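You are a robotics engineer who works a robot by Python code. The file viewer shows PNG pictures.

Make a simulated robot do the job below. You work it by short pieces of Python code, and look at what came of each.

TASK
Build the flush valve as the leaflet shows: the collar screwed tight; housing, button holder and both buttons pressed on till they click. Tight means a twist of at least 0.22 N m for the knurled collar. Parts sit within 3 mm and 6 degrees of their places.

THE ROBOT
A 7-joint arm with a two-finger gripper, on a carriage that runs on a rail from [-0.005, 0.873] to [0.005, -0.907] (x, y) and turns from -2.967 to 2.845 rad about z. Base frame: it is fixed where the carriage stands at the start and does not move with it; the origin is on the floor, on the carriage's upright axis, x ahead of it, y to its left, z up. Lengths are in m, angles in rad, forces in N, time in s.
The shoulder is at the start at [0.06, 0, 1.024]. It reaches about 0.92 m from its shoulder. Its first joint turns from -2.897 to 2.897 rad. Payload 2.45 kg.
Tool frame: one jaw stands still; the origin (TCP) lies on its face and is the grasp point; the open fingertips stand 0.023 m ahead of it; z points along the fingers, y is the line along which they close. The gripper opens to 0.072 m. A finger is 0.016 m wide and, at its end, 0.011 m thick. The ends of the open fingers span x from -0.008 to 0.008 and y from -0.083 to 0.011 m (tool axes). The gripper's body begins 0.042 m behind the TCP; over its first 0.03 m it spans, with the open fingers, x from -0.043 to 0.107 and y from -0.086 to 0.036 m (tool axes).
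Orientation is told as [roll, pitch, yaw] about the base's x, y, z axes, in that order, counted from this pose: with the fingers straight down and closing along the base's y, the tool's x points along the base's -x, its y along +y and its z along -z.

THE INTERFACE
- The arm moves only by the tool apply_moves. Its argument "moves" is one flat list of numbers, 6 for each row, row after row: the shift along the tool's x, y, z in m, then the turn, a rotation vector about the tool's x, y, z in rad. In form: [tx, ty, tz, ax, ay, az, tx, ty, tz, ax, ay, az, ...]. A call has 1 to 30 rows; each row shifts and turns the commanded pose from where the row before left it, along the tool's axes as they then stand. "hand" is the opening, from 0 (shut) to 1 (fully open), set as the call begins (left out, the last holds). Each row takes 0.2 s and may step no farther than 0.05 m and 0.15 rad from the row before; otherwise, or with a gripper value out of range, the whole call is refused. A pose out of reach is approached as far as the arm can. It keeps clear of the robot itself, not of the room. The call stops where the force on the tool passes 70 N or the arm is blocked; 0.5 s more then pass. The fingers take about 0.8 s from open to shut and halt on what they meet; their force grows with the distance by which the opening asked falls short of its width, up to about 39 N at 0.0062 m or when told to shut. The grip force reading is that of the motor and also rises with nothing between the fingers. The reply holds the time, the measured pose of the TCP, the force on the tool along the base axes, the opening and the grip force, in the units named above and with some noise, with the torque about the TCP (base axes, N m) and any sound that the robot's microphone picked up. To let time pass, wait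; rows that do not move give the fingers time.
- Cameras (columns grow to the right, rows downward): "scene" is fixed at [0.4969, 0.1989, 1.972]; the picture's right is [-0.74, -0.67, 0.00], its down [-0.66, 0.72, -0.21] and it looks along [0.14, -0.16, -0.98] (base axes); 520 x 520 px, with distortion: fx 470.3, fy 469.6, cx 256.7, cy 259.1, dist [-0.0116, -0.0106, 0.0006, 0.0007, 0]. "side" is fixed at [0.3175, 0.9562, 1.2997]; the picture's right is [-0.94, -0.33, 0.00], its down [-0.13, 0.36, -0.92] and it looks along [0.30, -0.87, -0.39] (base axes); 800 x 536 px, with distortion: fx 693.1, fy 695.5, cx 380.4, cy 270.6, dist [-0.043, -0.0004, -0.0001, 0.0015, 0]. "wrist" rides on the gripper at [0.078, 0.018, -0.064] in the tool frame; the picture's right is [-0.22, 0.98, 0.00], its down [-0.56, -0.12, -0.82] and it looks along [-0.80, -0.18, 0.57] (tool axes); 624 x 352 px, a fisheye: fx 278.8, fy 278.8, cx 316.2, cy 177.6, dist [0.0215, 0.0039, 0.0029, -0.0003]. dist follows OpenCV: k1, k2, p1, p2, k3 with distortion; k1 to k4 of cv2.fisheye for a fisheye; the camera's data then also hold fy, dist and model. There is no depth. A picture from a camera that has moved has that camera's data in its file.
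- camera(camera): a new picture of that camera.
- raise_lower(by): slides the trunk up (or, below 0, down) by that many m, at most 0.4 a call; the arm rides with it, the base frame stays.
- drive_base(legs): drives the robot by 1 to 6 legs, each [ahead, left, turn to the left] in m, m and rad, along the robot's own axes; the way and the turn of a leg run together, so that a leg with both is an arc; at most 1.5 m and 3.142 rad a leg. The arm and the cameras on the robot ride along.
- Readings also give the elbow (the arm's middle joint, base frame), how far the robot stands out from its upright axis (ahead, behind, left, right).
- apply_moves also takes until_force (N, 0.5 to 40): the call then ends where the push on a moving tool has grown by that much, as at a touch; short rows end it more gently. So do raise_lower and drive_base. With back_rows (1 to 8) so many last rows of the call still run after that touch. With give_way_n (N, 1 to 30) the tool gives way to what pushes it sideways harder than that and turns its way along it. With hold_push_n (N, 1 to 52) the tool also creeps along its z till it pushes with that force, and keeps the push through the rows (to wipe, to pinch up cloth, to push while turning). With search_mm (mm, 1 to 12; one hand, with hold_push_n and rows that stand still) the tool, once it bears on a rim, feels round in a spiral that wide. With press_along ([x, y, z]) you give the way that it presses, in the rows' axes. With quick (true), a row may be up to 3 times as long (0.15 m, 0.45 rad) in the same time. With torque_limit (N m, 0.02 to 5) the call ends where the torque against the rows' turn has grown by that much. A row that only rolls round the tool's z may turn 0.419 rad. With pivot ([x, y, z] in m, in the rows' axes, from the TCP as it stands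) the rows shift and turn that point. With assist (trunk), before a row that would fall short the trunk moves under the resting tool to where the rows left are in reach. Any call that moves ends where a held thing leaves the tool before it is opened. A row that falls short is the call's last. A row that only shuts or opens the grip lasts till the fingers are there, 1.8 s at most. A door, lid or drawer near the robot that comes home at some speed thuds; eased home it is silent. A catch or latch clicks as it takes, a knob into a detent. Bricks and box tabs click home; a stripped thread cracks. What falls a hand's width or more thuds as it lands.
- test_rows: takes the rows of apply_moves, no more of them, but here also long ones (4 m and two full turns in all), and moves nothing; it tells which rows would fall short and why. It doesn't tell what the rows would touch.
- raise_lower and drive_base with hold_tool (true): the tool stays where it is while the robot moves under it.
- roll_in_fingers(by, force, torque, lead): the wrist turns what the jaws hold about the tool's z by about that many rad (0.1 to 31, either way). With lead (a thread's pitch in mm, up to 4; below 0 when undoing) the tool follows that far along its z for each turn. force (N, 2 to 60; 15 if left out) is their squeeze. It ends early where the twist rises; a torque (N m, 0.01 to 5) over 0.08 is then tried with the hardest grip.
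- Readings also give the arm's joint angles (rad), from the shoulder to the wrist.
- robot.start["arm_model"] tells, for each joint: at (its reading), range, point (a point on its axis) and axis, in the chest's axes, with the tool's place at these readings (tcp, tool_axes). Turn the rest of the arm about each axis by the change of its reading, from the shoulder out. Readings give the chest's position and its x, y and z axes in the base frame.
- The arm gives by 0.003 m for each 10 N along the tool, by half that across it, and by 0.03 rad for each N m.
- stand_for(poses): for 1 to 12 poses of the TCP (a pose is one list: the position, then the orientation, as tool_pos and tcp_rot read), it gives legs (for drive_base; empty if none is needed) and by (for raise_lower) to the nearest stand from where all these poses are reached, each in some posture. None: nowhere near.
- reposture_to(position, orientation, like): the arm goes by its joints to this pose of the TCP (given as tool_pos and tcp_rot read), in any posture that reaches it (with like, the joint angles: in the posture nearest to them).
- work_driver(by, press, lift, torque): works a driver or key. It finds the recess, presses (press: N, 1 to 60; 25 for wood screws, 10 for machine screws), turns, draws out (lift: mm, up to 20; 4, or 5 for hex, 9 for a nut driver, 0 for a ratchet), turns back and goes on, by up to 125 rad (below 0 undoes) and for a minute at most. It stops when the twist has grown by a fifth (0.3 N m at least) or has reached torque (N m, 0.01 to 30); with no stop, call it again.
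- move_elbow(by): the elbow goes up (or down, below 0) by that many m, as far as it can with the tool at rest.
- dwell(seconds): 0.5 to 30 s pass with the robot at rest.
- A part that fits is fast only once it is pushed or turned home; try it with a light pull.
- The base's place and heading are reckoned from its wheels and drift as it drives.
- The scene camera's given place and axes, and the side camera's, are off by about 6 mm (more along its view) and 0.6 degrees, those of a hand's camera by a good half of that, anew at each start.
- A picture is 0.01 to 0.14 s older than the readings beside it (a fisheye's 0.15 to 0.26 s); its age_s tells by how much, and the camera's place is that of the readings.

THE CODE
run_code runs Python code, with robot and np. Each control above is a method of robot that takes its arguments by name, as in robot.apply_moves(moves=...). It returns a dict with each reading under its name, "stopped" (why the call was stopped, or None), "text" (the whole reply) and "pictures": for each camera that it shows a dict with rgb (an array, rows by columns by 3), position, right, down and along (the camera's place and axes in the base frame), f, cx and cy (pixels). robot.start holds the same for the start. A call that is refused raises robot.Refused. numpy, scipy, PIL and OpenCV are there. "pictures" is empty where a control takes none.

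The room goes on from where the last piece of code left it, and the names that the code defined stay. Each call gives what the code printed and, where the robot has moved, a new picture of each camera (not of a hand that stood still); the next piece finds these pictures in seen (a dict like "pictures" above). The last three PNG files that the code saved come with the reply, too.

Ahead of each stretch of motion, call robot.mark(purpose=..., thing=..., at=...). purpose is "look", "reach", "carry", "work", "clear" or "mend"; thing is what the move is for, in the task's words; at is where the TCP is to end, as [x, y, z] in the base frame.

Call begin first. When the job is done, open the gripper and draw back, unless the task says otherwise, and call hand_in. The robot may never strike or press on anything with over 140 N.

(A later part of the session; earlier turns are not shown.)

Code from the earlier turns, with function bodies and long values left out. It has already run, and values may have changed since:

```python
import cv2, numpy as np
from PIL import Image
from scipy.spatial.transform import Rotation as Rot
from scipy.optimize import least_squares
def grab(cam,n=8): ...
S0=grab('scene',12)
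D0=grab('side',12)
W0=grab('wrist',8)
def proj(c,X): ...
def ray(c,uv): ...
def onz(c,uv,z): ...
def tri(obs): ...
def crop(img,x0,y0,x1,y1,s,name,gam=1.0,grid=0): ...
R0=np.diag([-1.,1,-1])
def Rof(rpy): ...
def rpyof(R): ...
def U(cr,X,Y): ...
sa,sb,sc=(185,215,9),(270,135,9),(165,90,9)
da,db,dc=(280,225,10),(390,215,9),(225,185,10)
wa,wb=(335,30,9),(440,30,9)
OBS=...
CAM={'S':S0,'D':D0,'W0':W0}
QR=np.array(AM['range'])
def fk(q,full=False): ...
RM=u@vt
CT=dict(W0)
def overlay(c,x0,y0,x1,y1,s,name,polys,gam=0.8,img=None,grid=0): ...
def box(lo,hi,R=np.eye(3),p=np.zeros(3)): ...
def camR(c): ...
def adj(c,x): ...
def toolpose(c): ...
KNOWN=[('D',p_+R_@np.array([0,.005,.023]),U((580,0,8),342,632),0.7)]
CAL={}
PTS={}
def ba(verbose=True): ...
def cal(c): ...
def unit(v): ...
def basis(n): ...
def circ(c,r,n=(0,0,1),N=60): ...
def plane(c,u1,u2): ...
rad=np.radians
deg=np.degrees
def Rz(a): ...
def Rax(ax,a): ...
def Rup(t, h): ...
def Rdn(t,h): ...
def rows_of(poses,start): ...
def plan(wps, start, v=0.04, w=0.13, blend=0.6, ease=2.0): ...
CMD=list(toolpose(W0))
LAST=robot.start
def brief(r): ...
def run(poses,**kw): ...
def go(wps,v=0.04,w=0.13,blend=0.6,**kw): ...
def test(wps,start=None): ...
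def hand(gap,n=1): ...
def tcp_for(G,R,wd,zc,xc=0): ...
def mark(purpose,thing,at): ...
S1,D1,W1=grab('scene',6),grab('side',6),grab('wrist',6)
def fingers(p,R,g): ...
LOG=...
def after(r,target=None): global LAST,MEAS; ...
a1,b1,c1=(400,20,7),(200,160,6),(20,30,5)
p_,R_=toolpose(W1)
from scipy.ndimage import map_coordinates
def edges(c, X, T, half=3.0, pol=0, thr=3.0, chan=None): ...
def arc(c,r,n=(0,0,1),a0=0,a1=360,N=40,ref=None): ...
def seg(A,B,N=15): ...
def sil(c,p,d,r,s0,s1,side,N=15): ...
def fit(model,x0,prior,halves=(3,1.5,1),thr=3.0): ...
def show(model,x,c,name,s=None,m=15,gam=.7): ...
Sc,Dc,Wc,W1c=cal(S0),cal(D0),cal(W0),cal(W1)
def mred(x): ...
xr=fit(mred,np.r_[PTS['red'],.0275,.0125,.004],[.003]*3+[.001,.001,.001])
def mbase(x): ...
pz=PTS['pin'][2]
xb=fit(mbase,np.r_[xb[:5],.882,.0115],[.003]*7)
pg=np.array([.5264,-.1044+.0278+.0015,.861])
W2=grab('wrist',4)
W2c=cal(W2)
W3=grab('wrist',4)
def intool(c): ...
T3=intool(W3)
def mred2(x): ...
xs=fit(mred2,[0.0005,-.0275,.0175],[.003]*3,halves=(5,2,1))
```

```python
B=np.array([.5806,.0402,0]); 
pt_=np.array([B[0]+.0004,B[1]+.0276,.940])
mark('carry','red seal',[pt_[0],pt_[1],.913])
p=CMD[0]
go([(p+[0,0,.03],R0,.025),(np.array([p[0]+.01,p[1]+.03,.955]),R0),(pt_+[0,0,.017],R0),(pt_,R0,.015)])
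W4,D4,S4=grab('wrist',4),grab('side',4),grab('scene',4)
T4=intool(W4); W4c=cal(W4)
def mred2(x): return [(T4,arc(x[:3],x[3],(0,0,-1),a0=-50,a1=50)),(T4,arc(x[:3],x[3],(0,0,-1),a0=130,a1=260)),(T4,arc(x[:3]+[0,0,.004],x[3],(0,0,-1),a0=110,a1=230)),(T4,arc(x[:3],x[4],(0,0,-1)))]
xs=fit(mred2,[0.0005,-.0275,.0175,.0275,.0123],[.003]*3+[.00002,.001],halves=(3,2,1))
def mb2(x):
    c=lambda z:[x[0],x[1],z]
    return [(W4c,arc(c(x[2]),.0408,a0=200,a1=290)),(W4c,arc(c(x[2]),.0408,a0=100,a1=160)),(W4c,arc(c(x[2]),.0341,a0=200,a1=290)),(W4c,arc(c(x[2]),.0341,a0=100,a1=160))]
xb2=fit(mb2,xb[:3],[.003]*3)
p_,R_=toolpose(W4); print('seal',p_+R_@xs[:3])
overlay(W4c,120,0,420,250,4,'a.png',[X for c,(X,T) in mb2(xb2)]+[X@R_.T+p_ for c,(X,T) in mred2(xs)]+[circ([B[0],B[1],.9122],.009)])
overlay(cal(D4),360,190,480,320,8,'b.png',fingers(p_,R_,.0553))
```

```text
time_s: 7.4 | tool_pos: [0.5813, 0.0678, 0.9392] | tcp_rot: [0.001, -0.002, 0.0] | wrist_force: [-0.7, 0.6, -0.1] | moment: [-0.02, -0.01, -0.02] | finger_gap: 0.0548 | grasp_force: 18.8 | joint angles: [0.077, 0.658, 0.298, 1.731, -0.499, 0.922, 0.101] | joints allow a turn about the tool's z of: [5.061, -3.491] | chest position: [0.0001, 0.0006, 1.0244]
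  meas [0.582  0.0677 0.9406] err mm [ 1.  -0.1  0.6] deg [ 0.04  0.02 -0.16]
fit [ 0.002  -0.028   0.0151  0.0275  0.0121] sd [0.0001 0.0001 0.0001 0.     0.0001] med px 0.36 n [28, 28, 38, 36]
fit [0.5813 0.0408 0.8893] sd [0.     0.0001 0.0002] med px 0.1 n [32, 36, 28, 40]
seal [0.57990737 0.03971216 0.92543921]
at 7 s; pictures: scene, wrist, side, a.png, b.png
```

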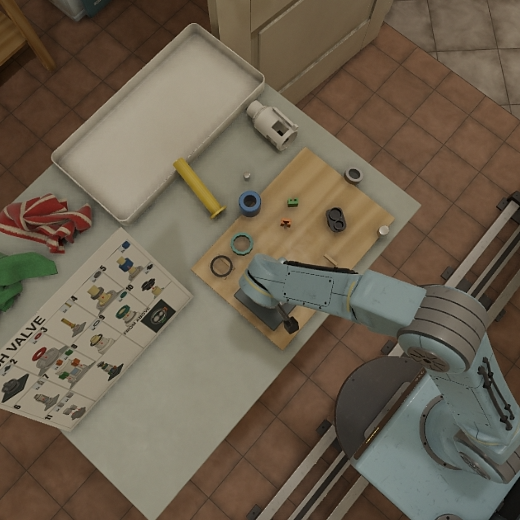

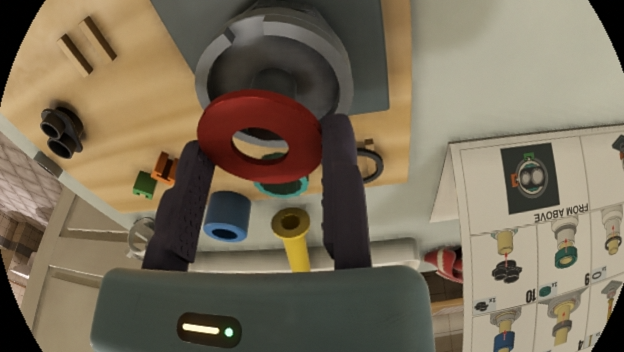

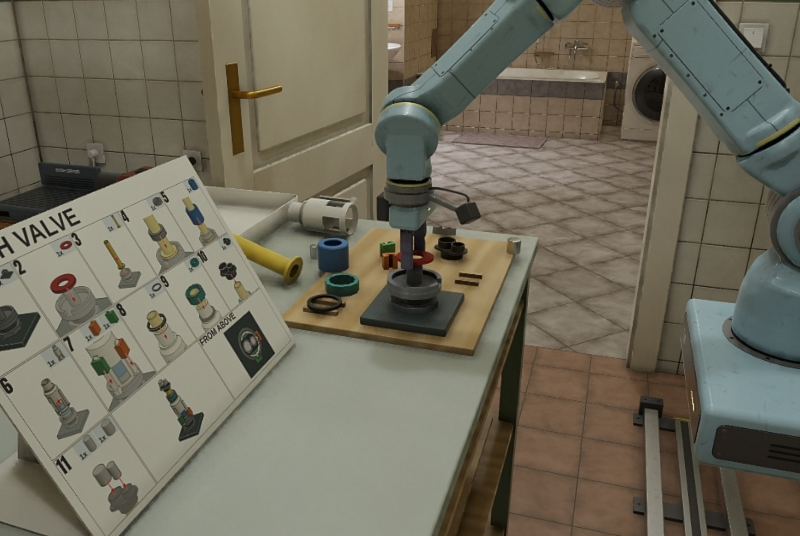

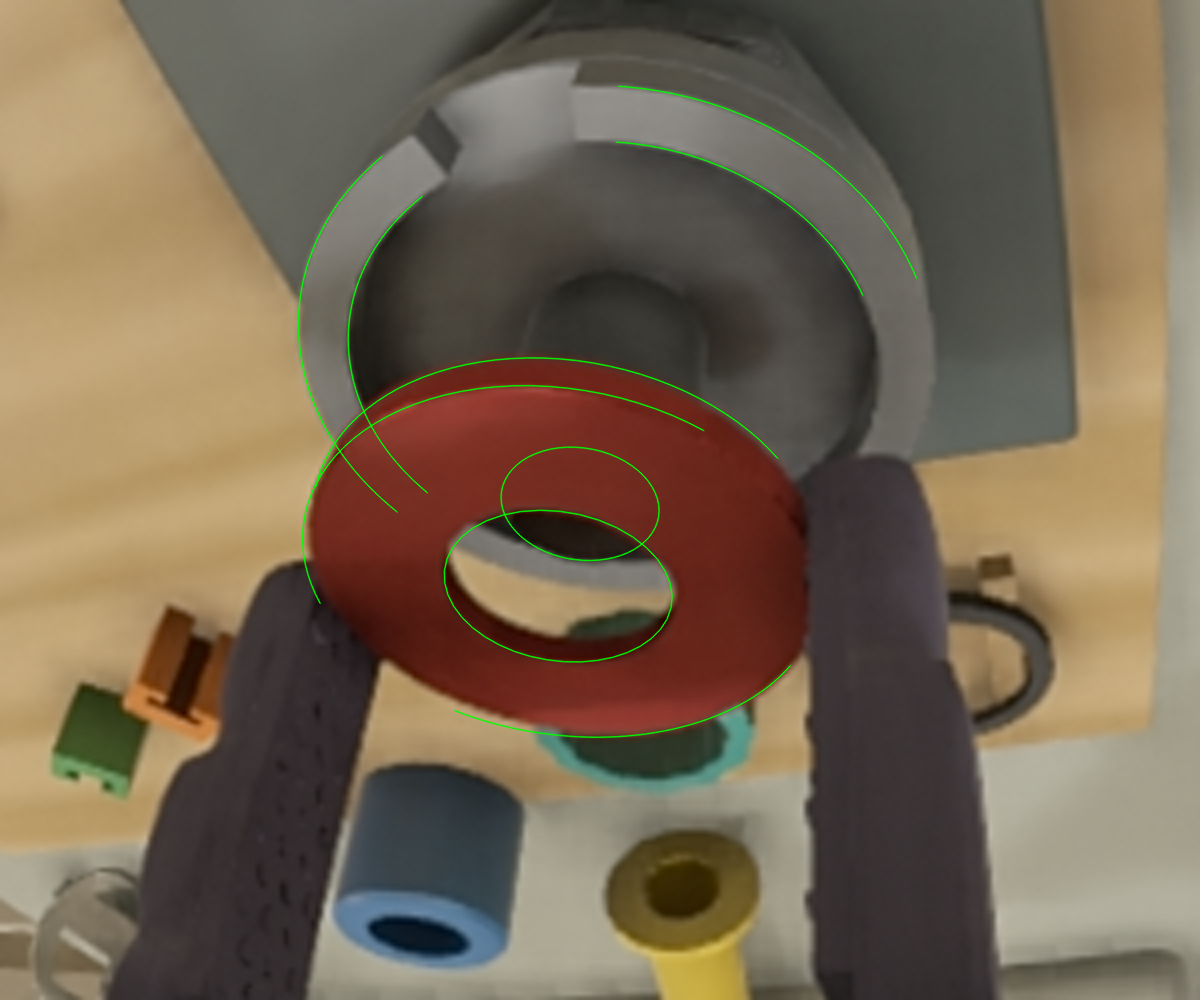

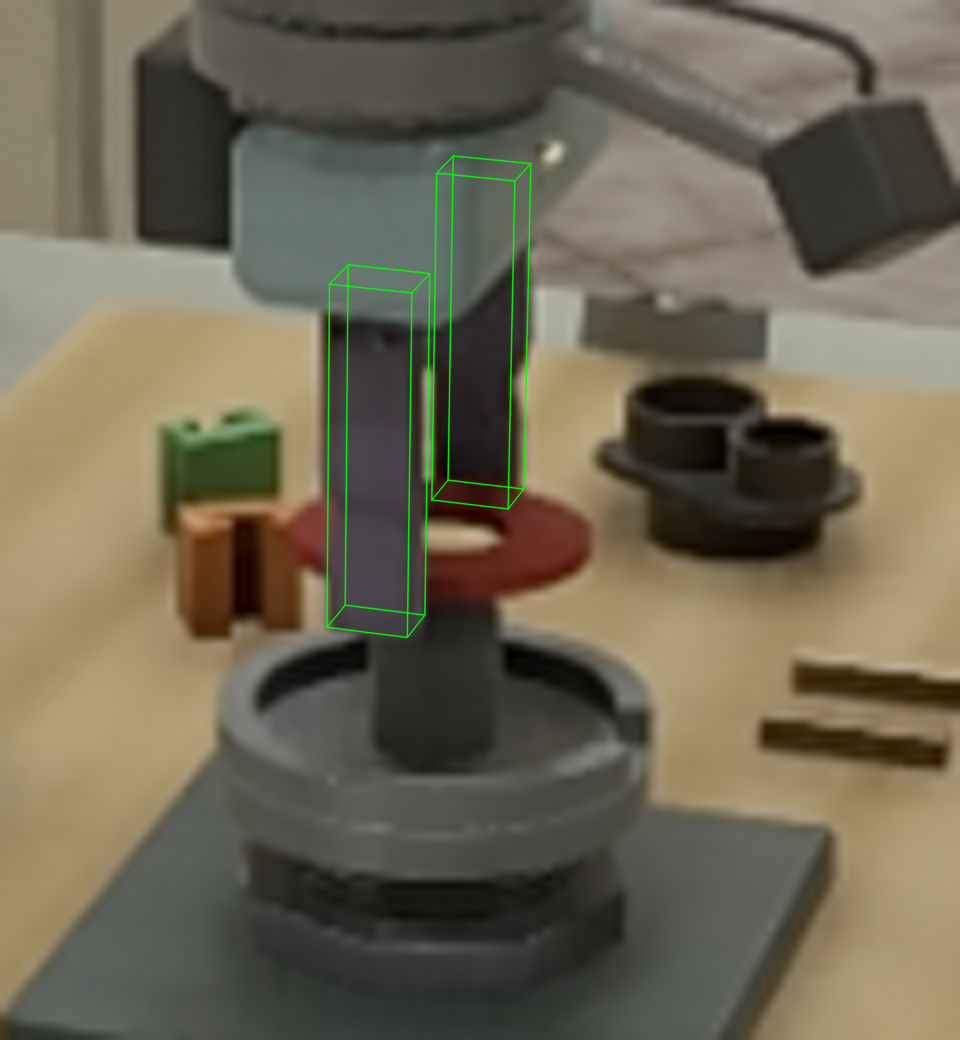

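```python
pt2=np.array([pt_[0]+.0005,pt_[1]+.0007,.9135])
mark('carry','red seal',pt2)
go([(np.array([pt2[0],pt2[1],.936]),R0),(pt2,R0)],v=.006,blend=0,until_force=5)
W5,D5=grab('wrist',4),grab('side',4)
crop(W4,440,130,624,352,5,'a.png',.9)
crop(D5,360,190,480,320,8,'b.png',.8)
```

```text
time_s: 8.8 | tool_pos: [0.5828, 0.0682, 0.9143] | tcp_rot: [0.001, -0.002, 0.0] | wrist_force: [0.7, 0.6, -0.5] | moment: [0.03, -0.04, -0.01] | finger_gap: 0.0548 | grasp_force: 18.3 | joint angles: [0.065, 0.698, 0.284, 1.747, -0.496, 0.853, 0.136] | joints allow a turn about the tool's z of: [5.061, -3.491] | chest position: [0.0001, 0.0006, 1.0244]
  meas [0.582 0.069 0.914] err mm [0.5 0.5 0.5] deg [ 0.01 -0.06 -0.08]
at 9 s; pictures: scene, wrist, side, a.png, b.png
```

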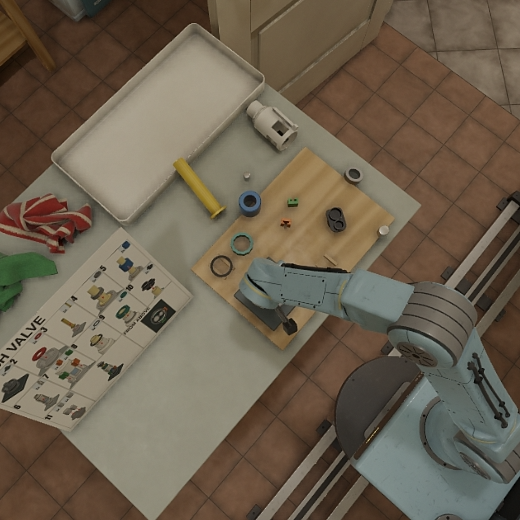

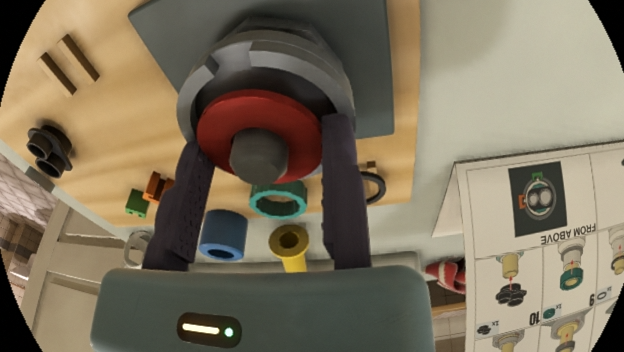

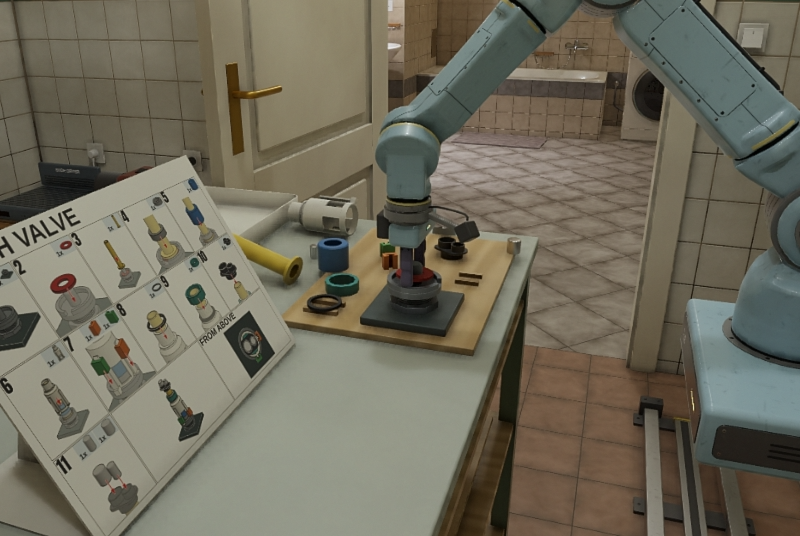

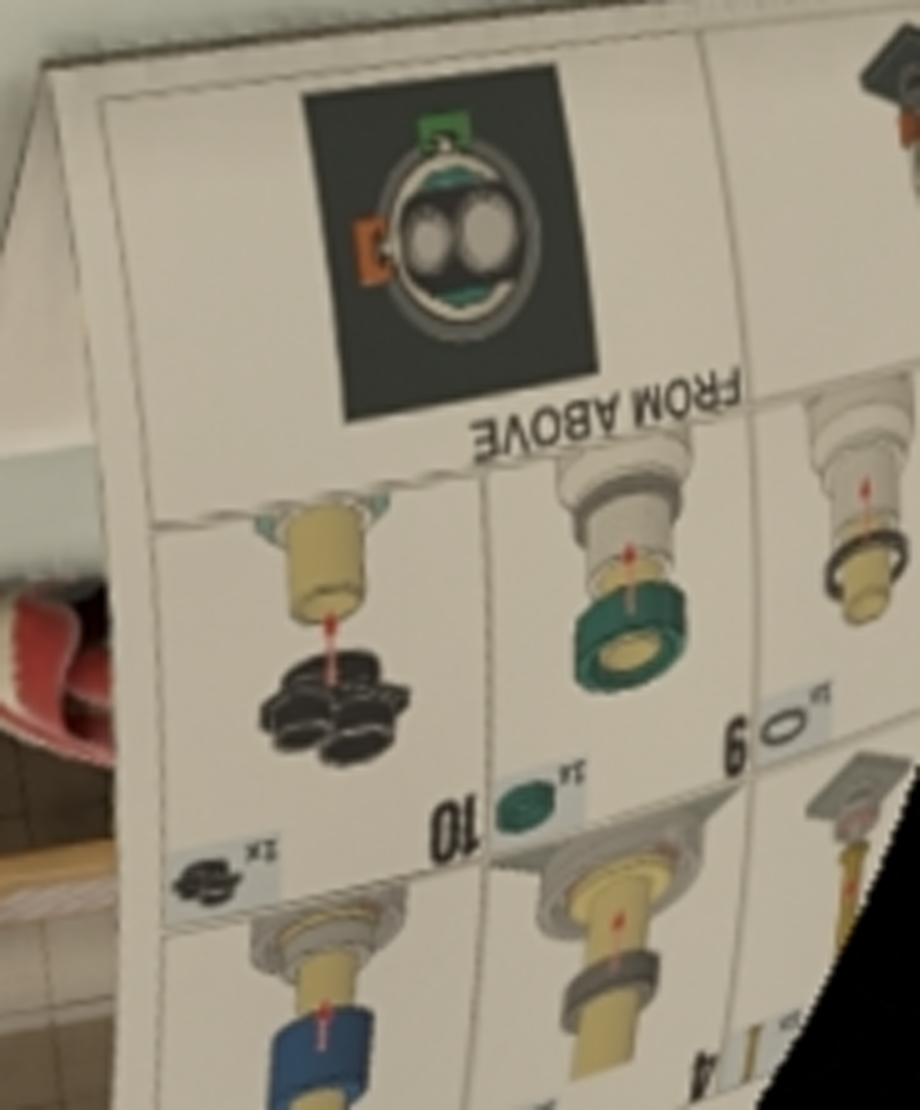

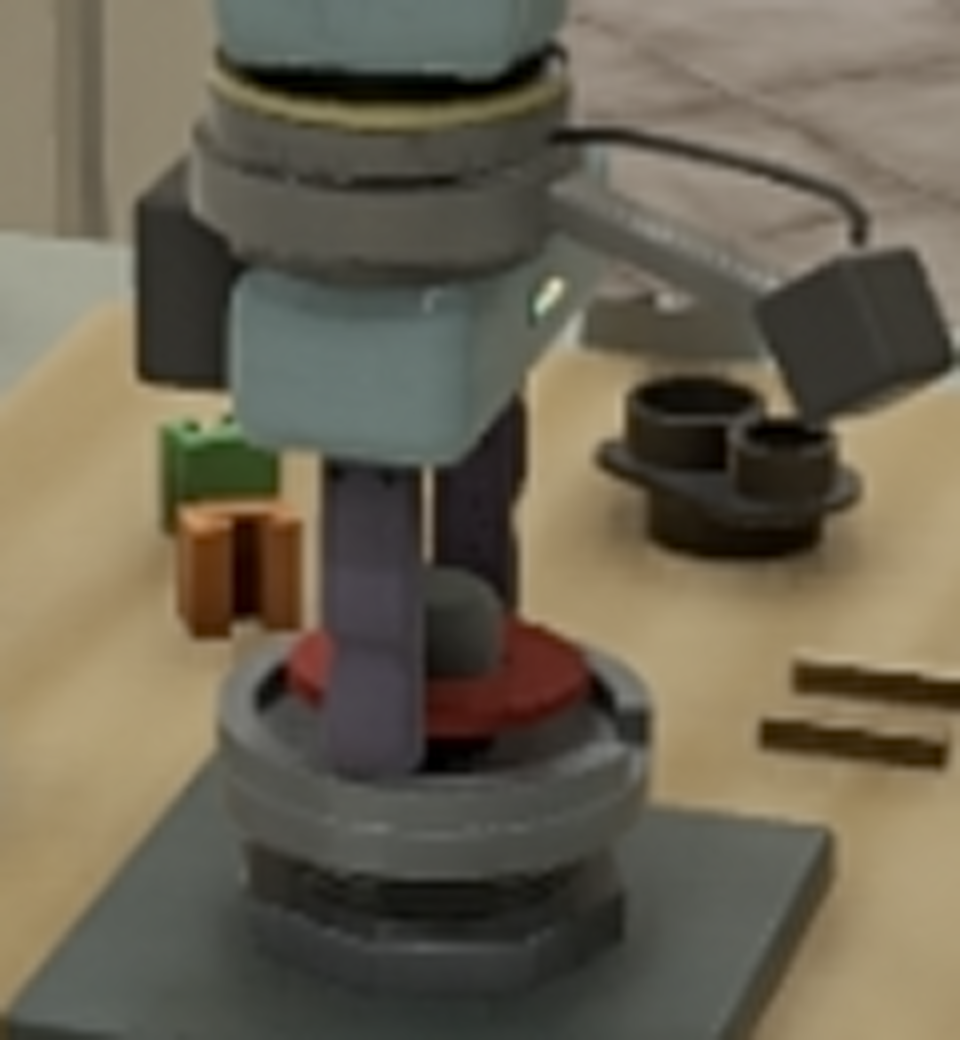

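```python
W5c=cal(W5)
def dirv(h,e): return np.array([np.cos(h)*np.cos(e),np.sin(h)*np.cos(e),np.sin(e)])
def mtube(x):
    p=x[:3]; d=dirv(x[3],x[4]); r=x[5]; o=[]
    for c,s0,s1 in ((Sc,.015,.155),(Dc,.02,.085),(Wc,.05,.15),(W4c,.03,.10)):
        o+=[(c,sil(c,p,d,r,s0,s1,1)),(c,sil(c,p,d,r,s0,s1,-1))]
    for c in (W1c,W4c,W5c,Dc): o+=[(c,arc(p,x[6],d))]
    o+=[(Sc,arc(p+d*x[7],r,d,a0=-80,a1=80,ref=(0,0,1),N=15))]
    return o
xt=fit(mtube,np.r_[PTS['flange'],rad(-8.3),rad(13.5),.0147,.012,.164],[.002]*3+[.03,.03,.001,.001,.005],halves=(2,1.5,1)); print(deg(xt[3:5]))
show(mtube,xt,Sc,'a.png'); show(mtube,xt,W4c,'b.png')
tb0=xt[:3]; tbd=dirv(xt[3],xt[4])
def ik(p,R,q,chest=None,it=60,wlim=1.0):
    chest=np.array(LAST['chest position']) if chest is None else np.array(chest); q=np.array(q,float); qs=q.copy()
    def res(q):
        T=fk(q); m=np.maximum(0,np.abs((q-QR.mean(1))/(np.diff(QR)[:,0]/2))-.85)
        return np.r_[(T[:3,3]+chest-p)*1000,Rot.from_matrix(T[:3,:3]@R.T).as_rotvec()*300,(q-qs)*1.0,m*wlim*3]
    s=least_squares(res,np.clip(q,QR[:,0]+1e-4,QR[:,1]-1e-4),bounds=(QR[:,0],QR[:,1])); return s.x,np.linalg.norm(s.fun[:6])
def sim(poses,q=None,chest=None,every=3):
    q=np.array(LAST['joint angles']) if q is None else q
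    for i,(p,R) in enumerate(poses):
        q2,e=ik(p,R,q,chest); dq=np.abs(q2-q).max(); q=q2
        if i%every==0 or i==len(poses)-1 or e>1: print(i,q.round(2),'err',round(e,1),'dq',round(dq,2),'elbow',(fk(q,True)[1][3]).round(2))
    return q
ht_=deg(xt[3]); et_=deg(xt[4])
Rg=Rup(32,ht_); G=tb0+tbd*.08; pg=tcp_for(G,Rg,.0294+.004,.010)
wp1=[(CMD[0]+[0,0,.05],R0),(np.array([.70,0,1.01]),Rz(-95)@R0),(pg-Rg[:,2]*.06+[0,0,.02],Rg),(pg,Rg)]
q=sim(plan(wp1,CMD))
for hm,hf in ((0,0),(25,0),(-25,0),(25,25),(-25,-25)):
    Rf=Rup(90+32-et_,hf); pf=tcp_for([B[0],B[1],.886+.08],Rf,.0294,.010)
    wp2=[(pg+[-.02,0,.06],Rg),(np.array([.70,0,1.03]),Rup(70,hm)),(pf+[0,0,.045],Rf),(pf,Rf)]
    print(hm,hf); test(wp1+wp2); sim(plan(wp2,(pg,Rg)),q,every=5)
```

```text
fit [ 0.8112 -0.024   0.844  -0.1535  0.234   0.0155  0.0123  0.1639] sd [0.0002 0.0001 0.0001 0.0015 0.0026 0.0001 0.0001 0.0003] med px 0.13 n [15, 15, 13, 15, 15, 15, 15, 12, 37, 40, 37, 40, 15]
[-8.79689348 13.40685865]
a.png (157, 141, 11)
b.png (265, 199, 12)
0 [ 0.07  0.68  0.29  1.74 -0.5   0.88  0.12] err 0.0 dq 0.03 elbow [ 0.34 -0.01  0.29]
3 [ 0.06  0.64  0.25  1.64 -0.47  1.03  0.23] err 0.0 dq 0.08 elbow [ 0.33 -0.01  0.3 ]
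6 [ 0.02  0.67  0.15  1.52 -0.42  1.12  0.48] err 0.0 dq 0.09 elbow [0.34 0.   0.29]
9 [-0.01  0.72  0.05  1.38 -0.37  1.22  0.75] err 0.0 dq 0.09 elbow [0.36 0.01 0.28]
12 [-0.04  0.78 -0.05  1.23 -0.34  1.34  1.02] err 0.0 dq 0.09 elbow [0.37 0.01 0.26]
15 [-0.04  0.84 -0.12  1.1  -0.26  1.38  1.31] err 0.0 dq 0.1 elbow [0.39 0.01 0.24]
18 [-0.03  0.89 -0.17  1.06 -0.08  1.22  1.64] err 0.0 dq 0.11 elbow [0.4  0.01 0.22]
21 [-0.04  0.95 -0.24  1.02  0.08  1.05  1.98] err 0.0 dq 0.12 elbow [0.41 0.01 0.21]
24 [-0.08  1.02 -0.33  0.97  0.23  0.9   2.35] err 0.0 dq 0.13 elbow [0.42 0.02 0.18]
27 [-0.13  1.14 -0.51  0.84  0.38  0.82  2.71] err 0.0 dq 0.1 elbow [0.44 0.03 0.14]
30 [-0.09  1.39 -0.67  0.51  0.49  0.92  2.8 ] err 0.0 dq 0.07 elbow [0.47 0.01 0.04]
0 0
every row is in reach
0 [-0.11  1.36 -0.7   0.57  0.53  0.92  2.76] err 0.0 dq 0.06 elbow [0.46 0.02 0.06]
5 [-0.54  0.91 -0.9   1.69  2.12  0.62  1.2 ] err 0.0 dq 0.41 elbow [0.36 0.15 0.23]
10 [-0.9   1.19 -1.2   2.29  2.78  1.64  0.52] err 0.0 dq 0.19 elbow [0.33 0.28 0.14]
14 [-0.71  1.17 -0.75  2.35  2.79  2.32 -0.1 ] err 0.0 dq 0.11 elbow [0.37 0.23 0.13]
25 0
every row is in reach
0 [-0.11  1.36 -0.7   0.57  0.53  0.92  2.76] err 0.0 dq 0.06 elbow [0.46 0.02 0.06]
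5 [ 0.32  0.83  0.38  1.5   0.8  -0.01  2.04] err 0.0 dq 0.51 elbow [ 0.37 -0.09  0.25]
10 [ 0.96  1.15  1.31  2.06  0.25 -0.77  2.17] err 0.0 dq 0.25 elbow [ 0.31 -0.28  0.16]
15 [ 0.91  1.64  1.33  2.38  0.04 -1.83  2.28] err 0.0 dq 0.13 elbow [ 0.34 -0.3  -0.04]
17 [ 0.9   1.7   1.25  2.35 -0.06 -1.87  2.31] err 0.0 dq 0.03 elbow [ 0.34 -0.29 -0.07]
-25 0
every row is in reach
0 [-0.11  1.36 -0.7   0.56  0.53  0.92  2.76] err 0.0 dq 0.06 elbow [0.46 0.02 0.06]
5 [-0.32  0.8  -0.43  1.58  0.97 -0.12  2.66] err 0.0 dq 0.33 elbow [0.37 0.08 0.26]
10 [ 0.51  0.85  0.87  2.16  0.9  -1.7   3.  ] err 0.0 dq 0.31 elbow [ 0.35 -0.13  0.25]
15 [ 0.8   1.45  1.09  2.36  0.18 -2.13  2.7 ] err 0.0 dq 0.11 elbow [ 0.37 -0.27  0.03]
16 [ 0.81  1.49  1.09  2.35  0.13 -2.1   2.66] err 0.0 dq 0.05 elbow [ 0.36 -0.27  0.02]
25 25
every row is in reach
0 [-0.11  1.36 -0.7   0.57  0.53  0.92  2.76] err 0.0 dq 0.06 elbow [0.46 0.02 0.06]
5 [ 0.32  0.83  0.38  1.5   0.8  -0.01  2.04] err 0.0 dq 0.5 elbow [ 0.37 -0.09  0.25]
10 [ 1.    1.23  1.36  2.05  0.14 -0.63  2.11] err 0.0 dq 0.15 elbow [ 0.3  -0.3   0.13]
15 [ 1.12  1.79  1.37  2.28 -0.51 -0.94  2.15] err 0.0 dq 0.11 elbow [ 0.27 -0.34 -0.1 ]
16 [ 1.12  1.81  1.35  2.27 -0.54 -0.94  2.17] err 0.0 dq 0.04 elbow [ 0.27 -0.34 -0.1 ]
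-25 -25
every row is in reach
0 [-0.11  1.36 -0.7   0.56  0.53  0.92  2.76] err 0.0 dq 0.06 elbow [0.46 0.02 0.06]
5 [-0.32  0.8  -0.43  1.58  0.97 -0.12  2.66] err 0.0 dq 0.33 elbow [0.37 0.08 0.26]
10 [ 0.55  1.04  1.09  2.15  1.19 -2.16  3.  ] err 0.0 dq 0.59 elbow [ 0.38 -0.16  0.19]
15 [ 0.7   1.83  1.36  2.27  0.44 -2.68  2.53] err 0.0 dq 0.08 elbow [ 0.38 -0.22 -0.11]
at 9 s; pictures: scene, wrist, side, a.png, b.png
```

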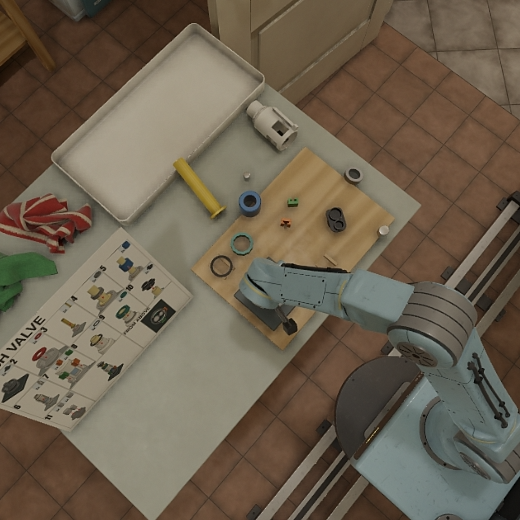

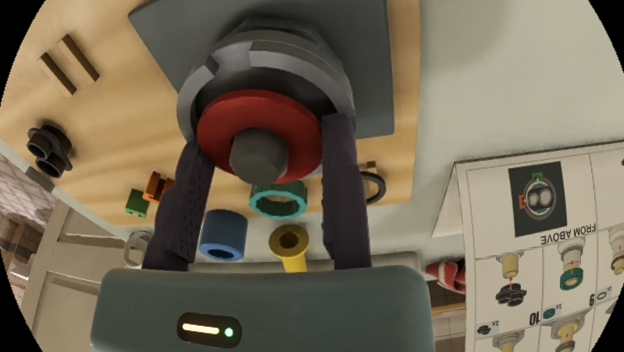

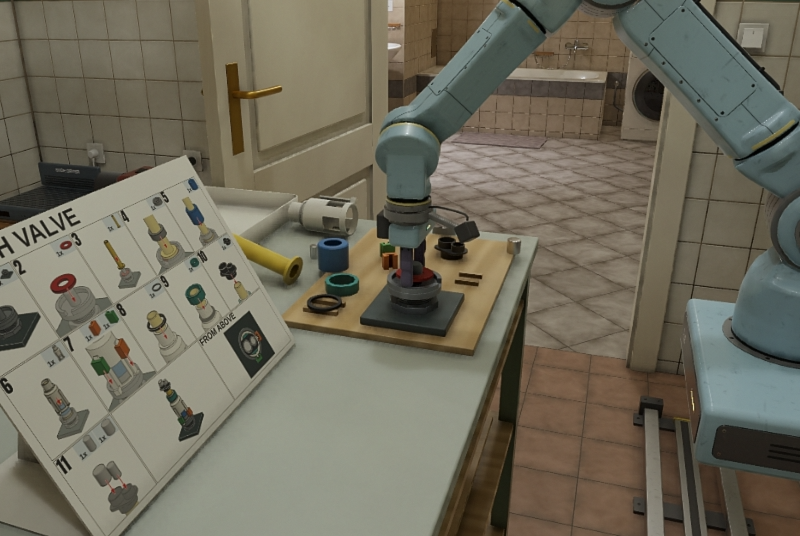

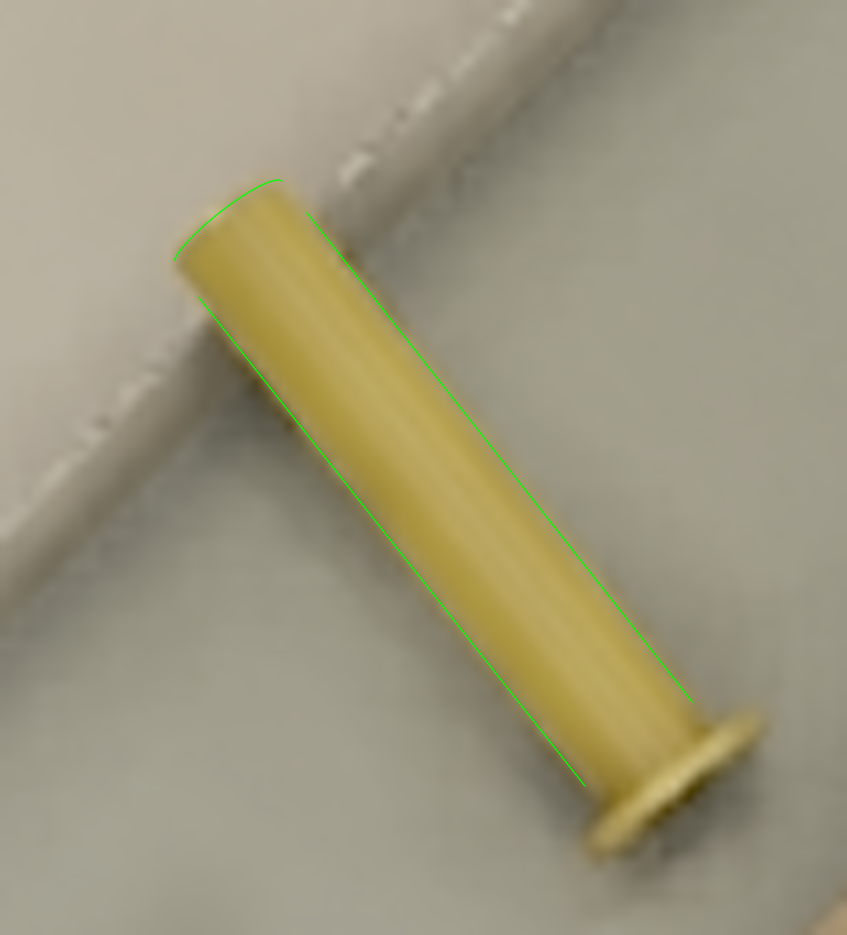

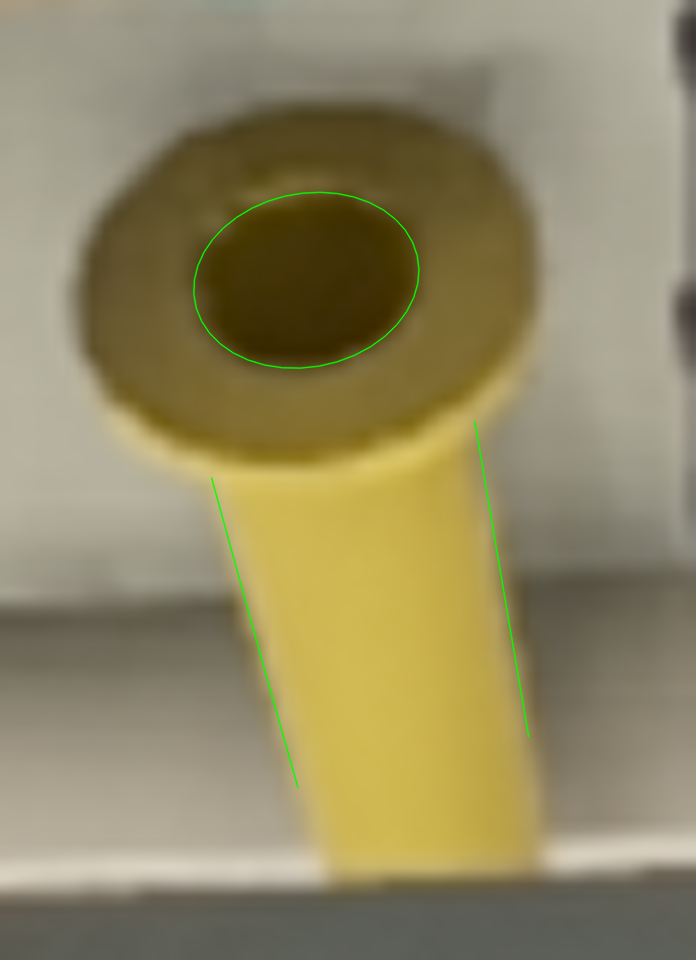

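```python
mark('clear','red seal',CMD[0]+[0,0,.04])
run([(CMD[0]+[0,.001,0],R0),(CMD[0]+[0,.002,0],R0)],hand=.062/.072)
W6=grab('wrist',3); crop(W6,150,0,400,230,4,'c.png',.7)
Rg=Rup(32,ht_); G=tb0+tbd*.08; pg=tcp_for(G,Rg,.030+.004,.010)
pre=pg-Rg[:,2]*.055
mark('reach','tube',pg)
wp1=[(CMD[0]+[0,0,.05],R0,.025),(np.array([.71,0,1.0]),Rz(-95)@R0),(pre+[-.005,0,.015],Rg),(pre,Rg,.015)]
pl=plan(wp1,CMD,w=.148); print(len(pl))
run(pl)
W7,D7,S7=grab('wrist',4),grab('side',4),grab('scene',4); W7c=cal(W7)
tp=[circ(tb0,.0245,tbd),circ(tb0+tbd*.004,.0245,tbd),circ(tb0+tbd*.004,.015,tbd),sil(W7c,tb0,tbd,.015,0,.164,1)[0],sil(W7c,tb0,tbd,.015,0,.164,-1)[0]]
overlay(W7c,0,0,624,352,2.6,'a.png',tp+[np.array([v]) for v in PTS.values()])
crop(D7,360,230,480,330,8,'b.png',.8)
```

```text
time_s: 9.6 | tool_pos: [0.5805, 0.0714, 0.914] | tcp_rot: [0.001, -0.002, 0.0] | wrist_force: [-0.6, -0.2, -0.2] | moment: [-0.02, 0.03, 0.0] | finger_gap: 0.062 | grasp_force: 0.1 | joint angles: [0.059, 0.7, 0.283, 1.745, -0.496, 0.855, 0.14] | joints allow a turn about the tool's z of: [5.061, -3.491] | chest position: [0.0001, 0.0006, 1.0244]
  meas [0.5817 0.0709 0.9136] err mm [0.2 0.4 0.1] deg [ 0.05  0.1  -0.07]
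28
time_s: 15.6 | tool_pos: [0.8516, -0.047, 0.9185] | tcp_rot: [0.0, 0.558, 2.986] | wrist_force: [-1.1, -0.4, 0.5] | moment: [0.03, 0.01, 0.0] | finger_gap: 0.062 | grasp_force: 0.0 | joint angles: [-0.119, 1.168, -0.468, 0.834, 0.337, 0.773, 2.8] | joints allow a turn about the tool's z of: [0.524, -6.283] | chest position: [0.0, 0.0005, 1.024]
  meas [ 0.8522 -0.0456  0.9191] err mm [0.7 1.8 1.5] deg [-0.01  0.05  0.  ]
at 16 s; pictures: scene, wrist, side, c.png, a.png, b.png
```

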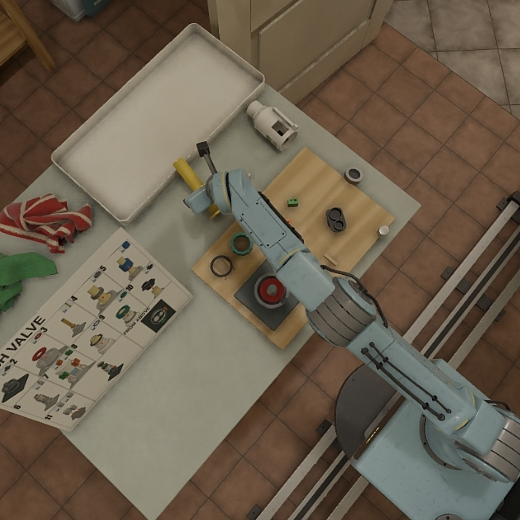

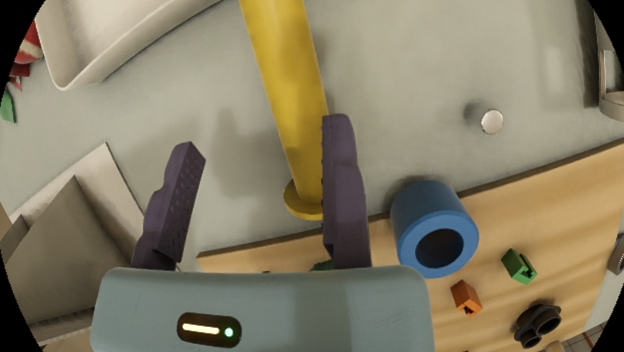

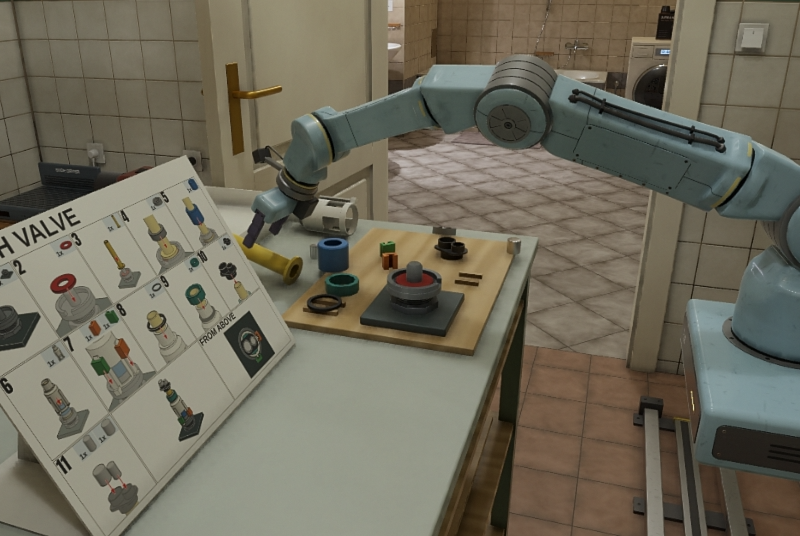

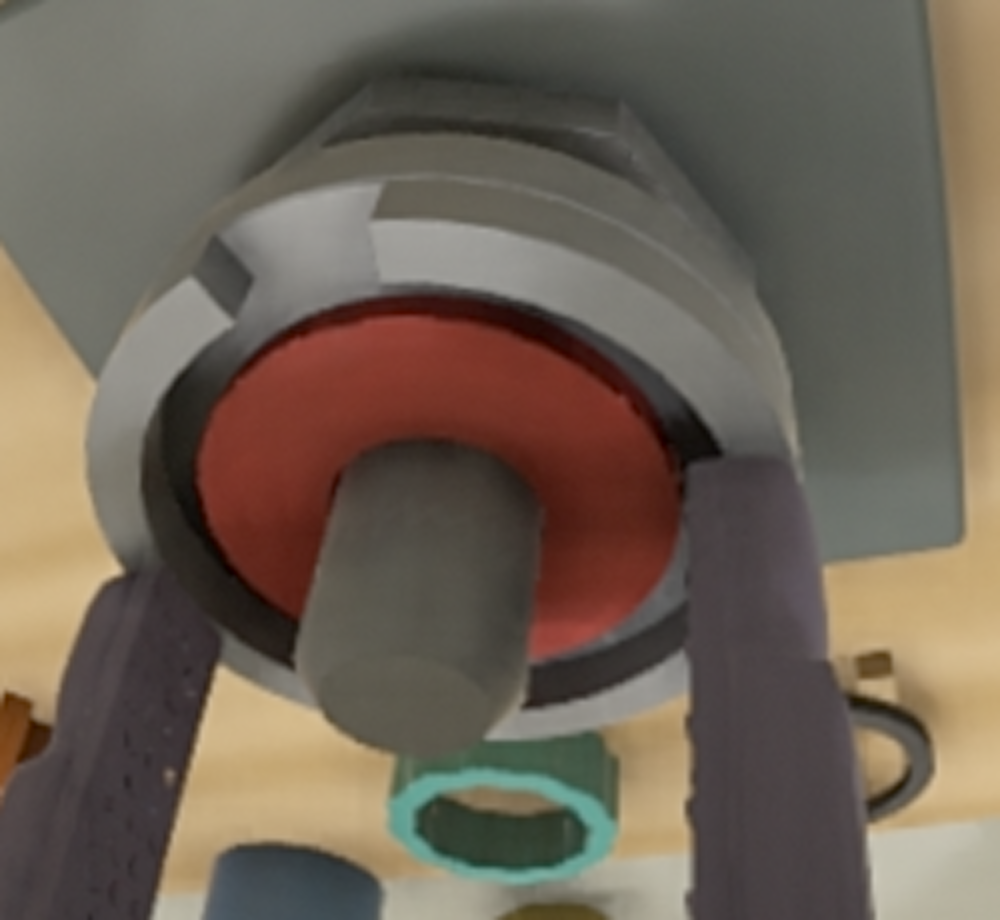

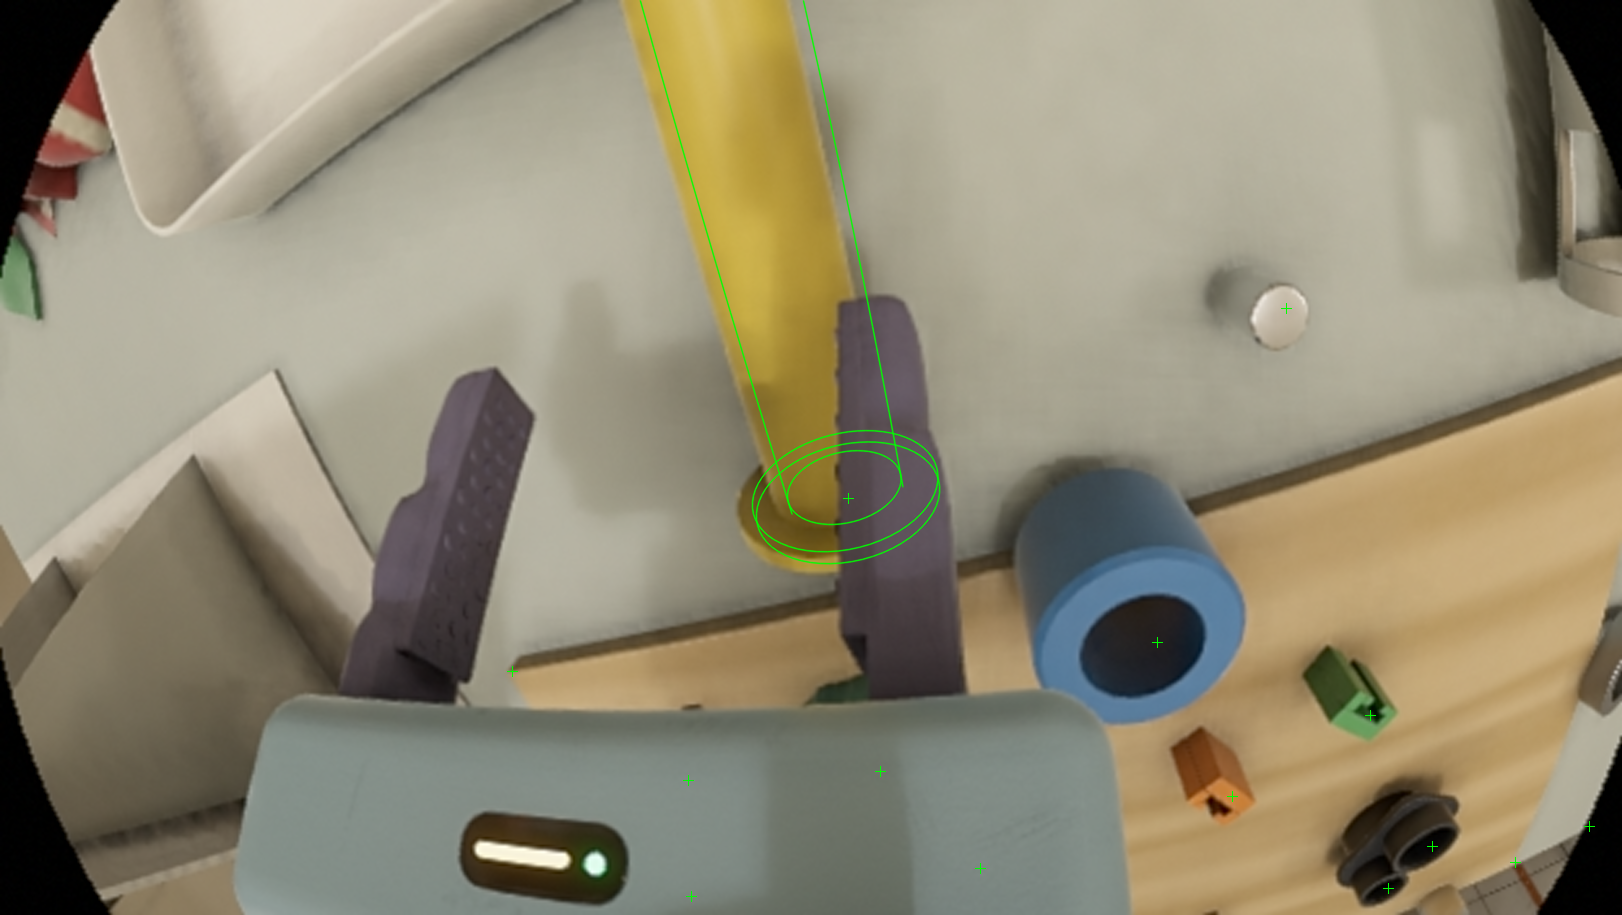

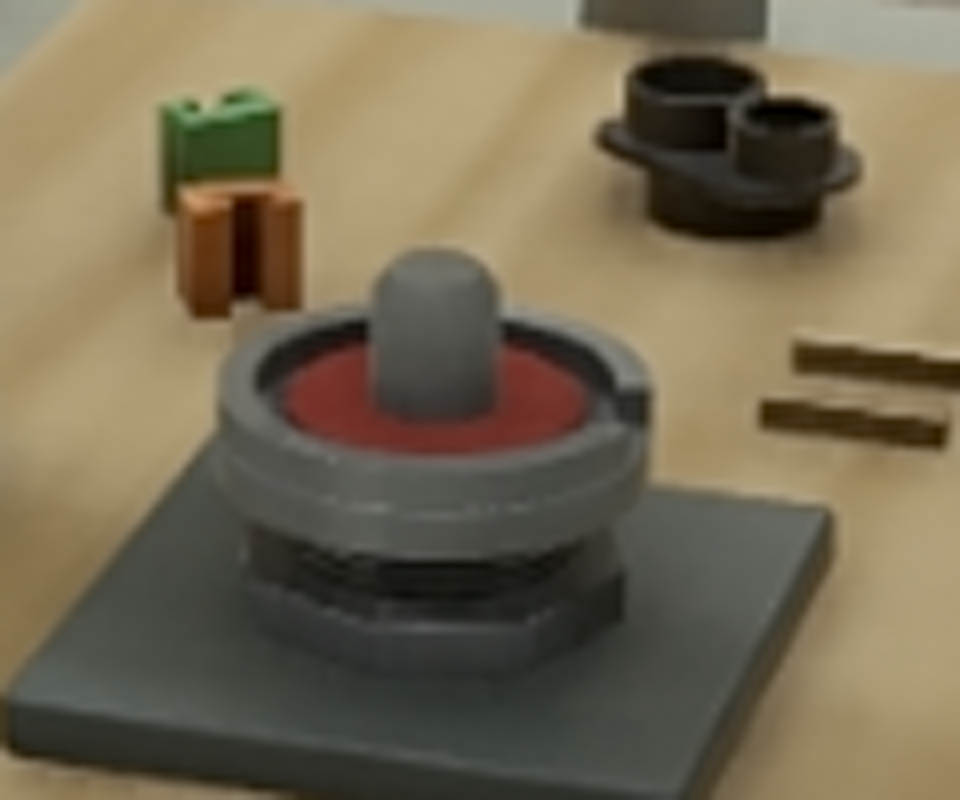

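```python
crop(W7,380,90,624,352,5.5,'a.png',0.8,10)
crop(W4,20,90,320,270,5.3,'b.png',0.7,10)
p_,R_=toolpose(W7)
i1=overlay(cal(D7),225,170,315,260,8,None,fingers(p_,R_,.062),.6)
i2=overlay(cal(S7),165,140,255,230,8,None,fingers(p_,R_,.062),.6)
Image.fromarray(np.hstack([i1,i2])).save('c.png')
for a,b,c,d in LOG: print((b.T@(c-a)).round(4), deg(Rot.from_matrix(b.T@d@RM.T).as_rotvec()).round(2))
```

```text
[ 0.0786  0.0191 -0.0637] [0.06 0.11 0.  ]
[ 0.079   0.0187 -0.0646] [-0.01  0.19  0.01]
[ 0.078   0.0179 -0.0631] [ 0.1   0.04 -0.02]
[ 0.0778  0.0187 -0.0654] [0.03 0.13 0.11]
[ 0.0771  0.0182 -0.0655] [0.02 0.14 0.16]
[ 0.0787  0.019  -0.0637] [0.05 0.06 0.08]
[ 0.0766  0.0176 -0.0639] [0.   0.21 0.07]
[ 0.0787  0.0164 -0.0643] [ 0.05 -0.02 -0.11]
at 16 s; pictures: a.png, b.png, c.png
```

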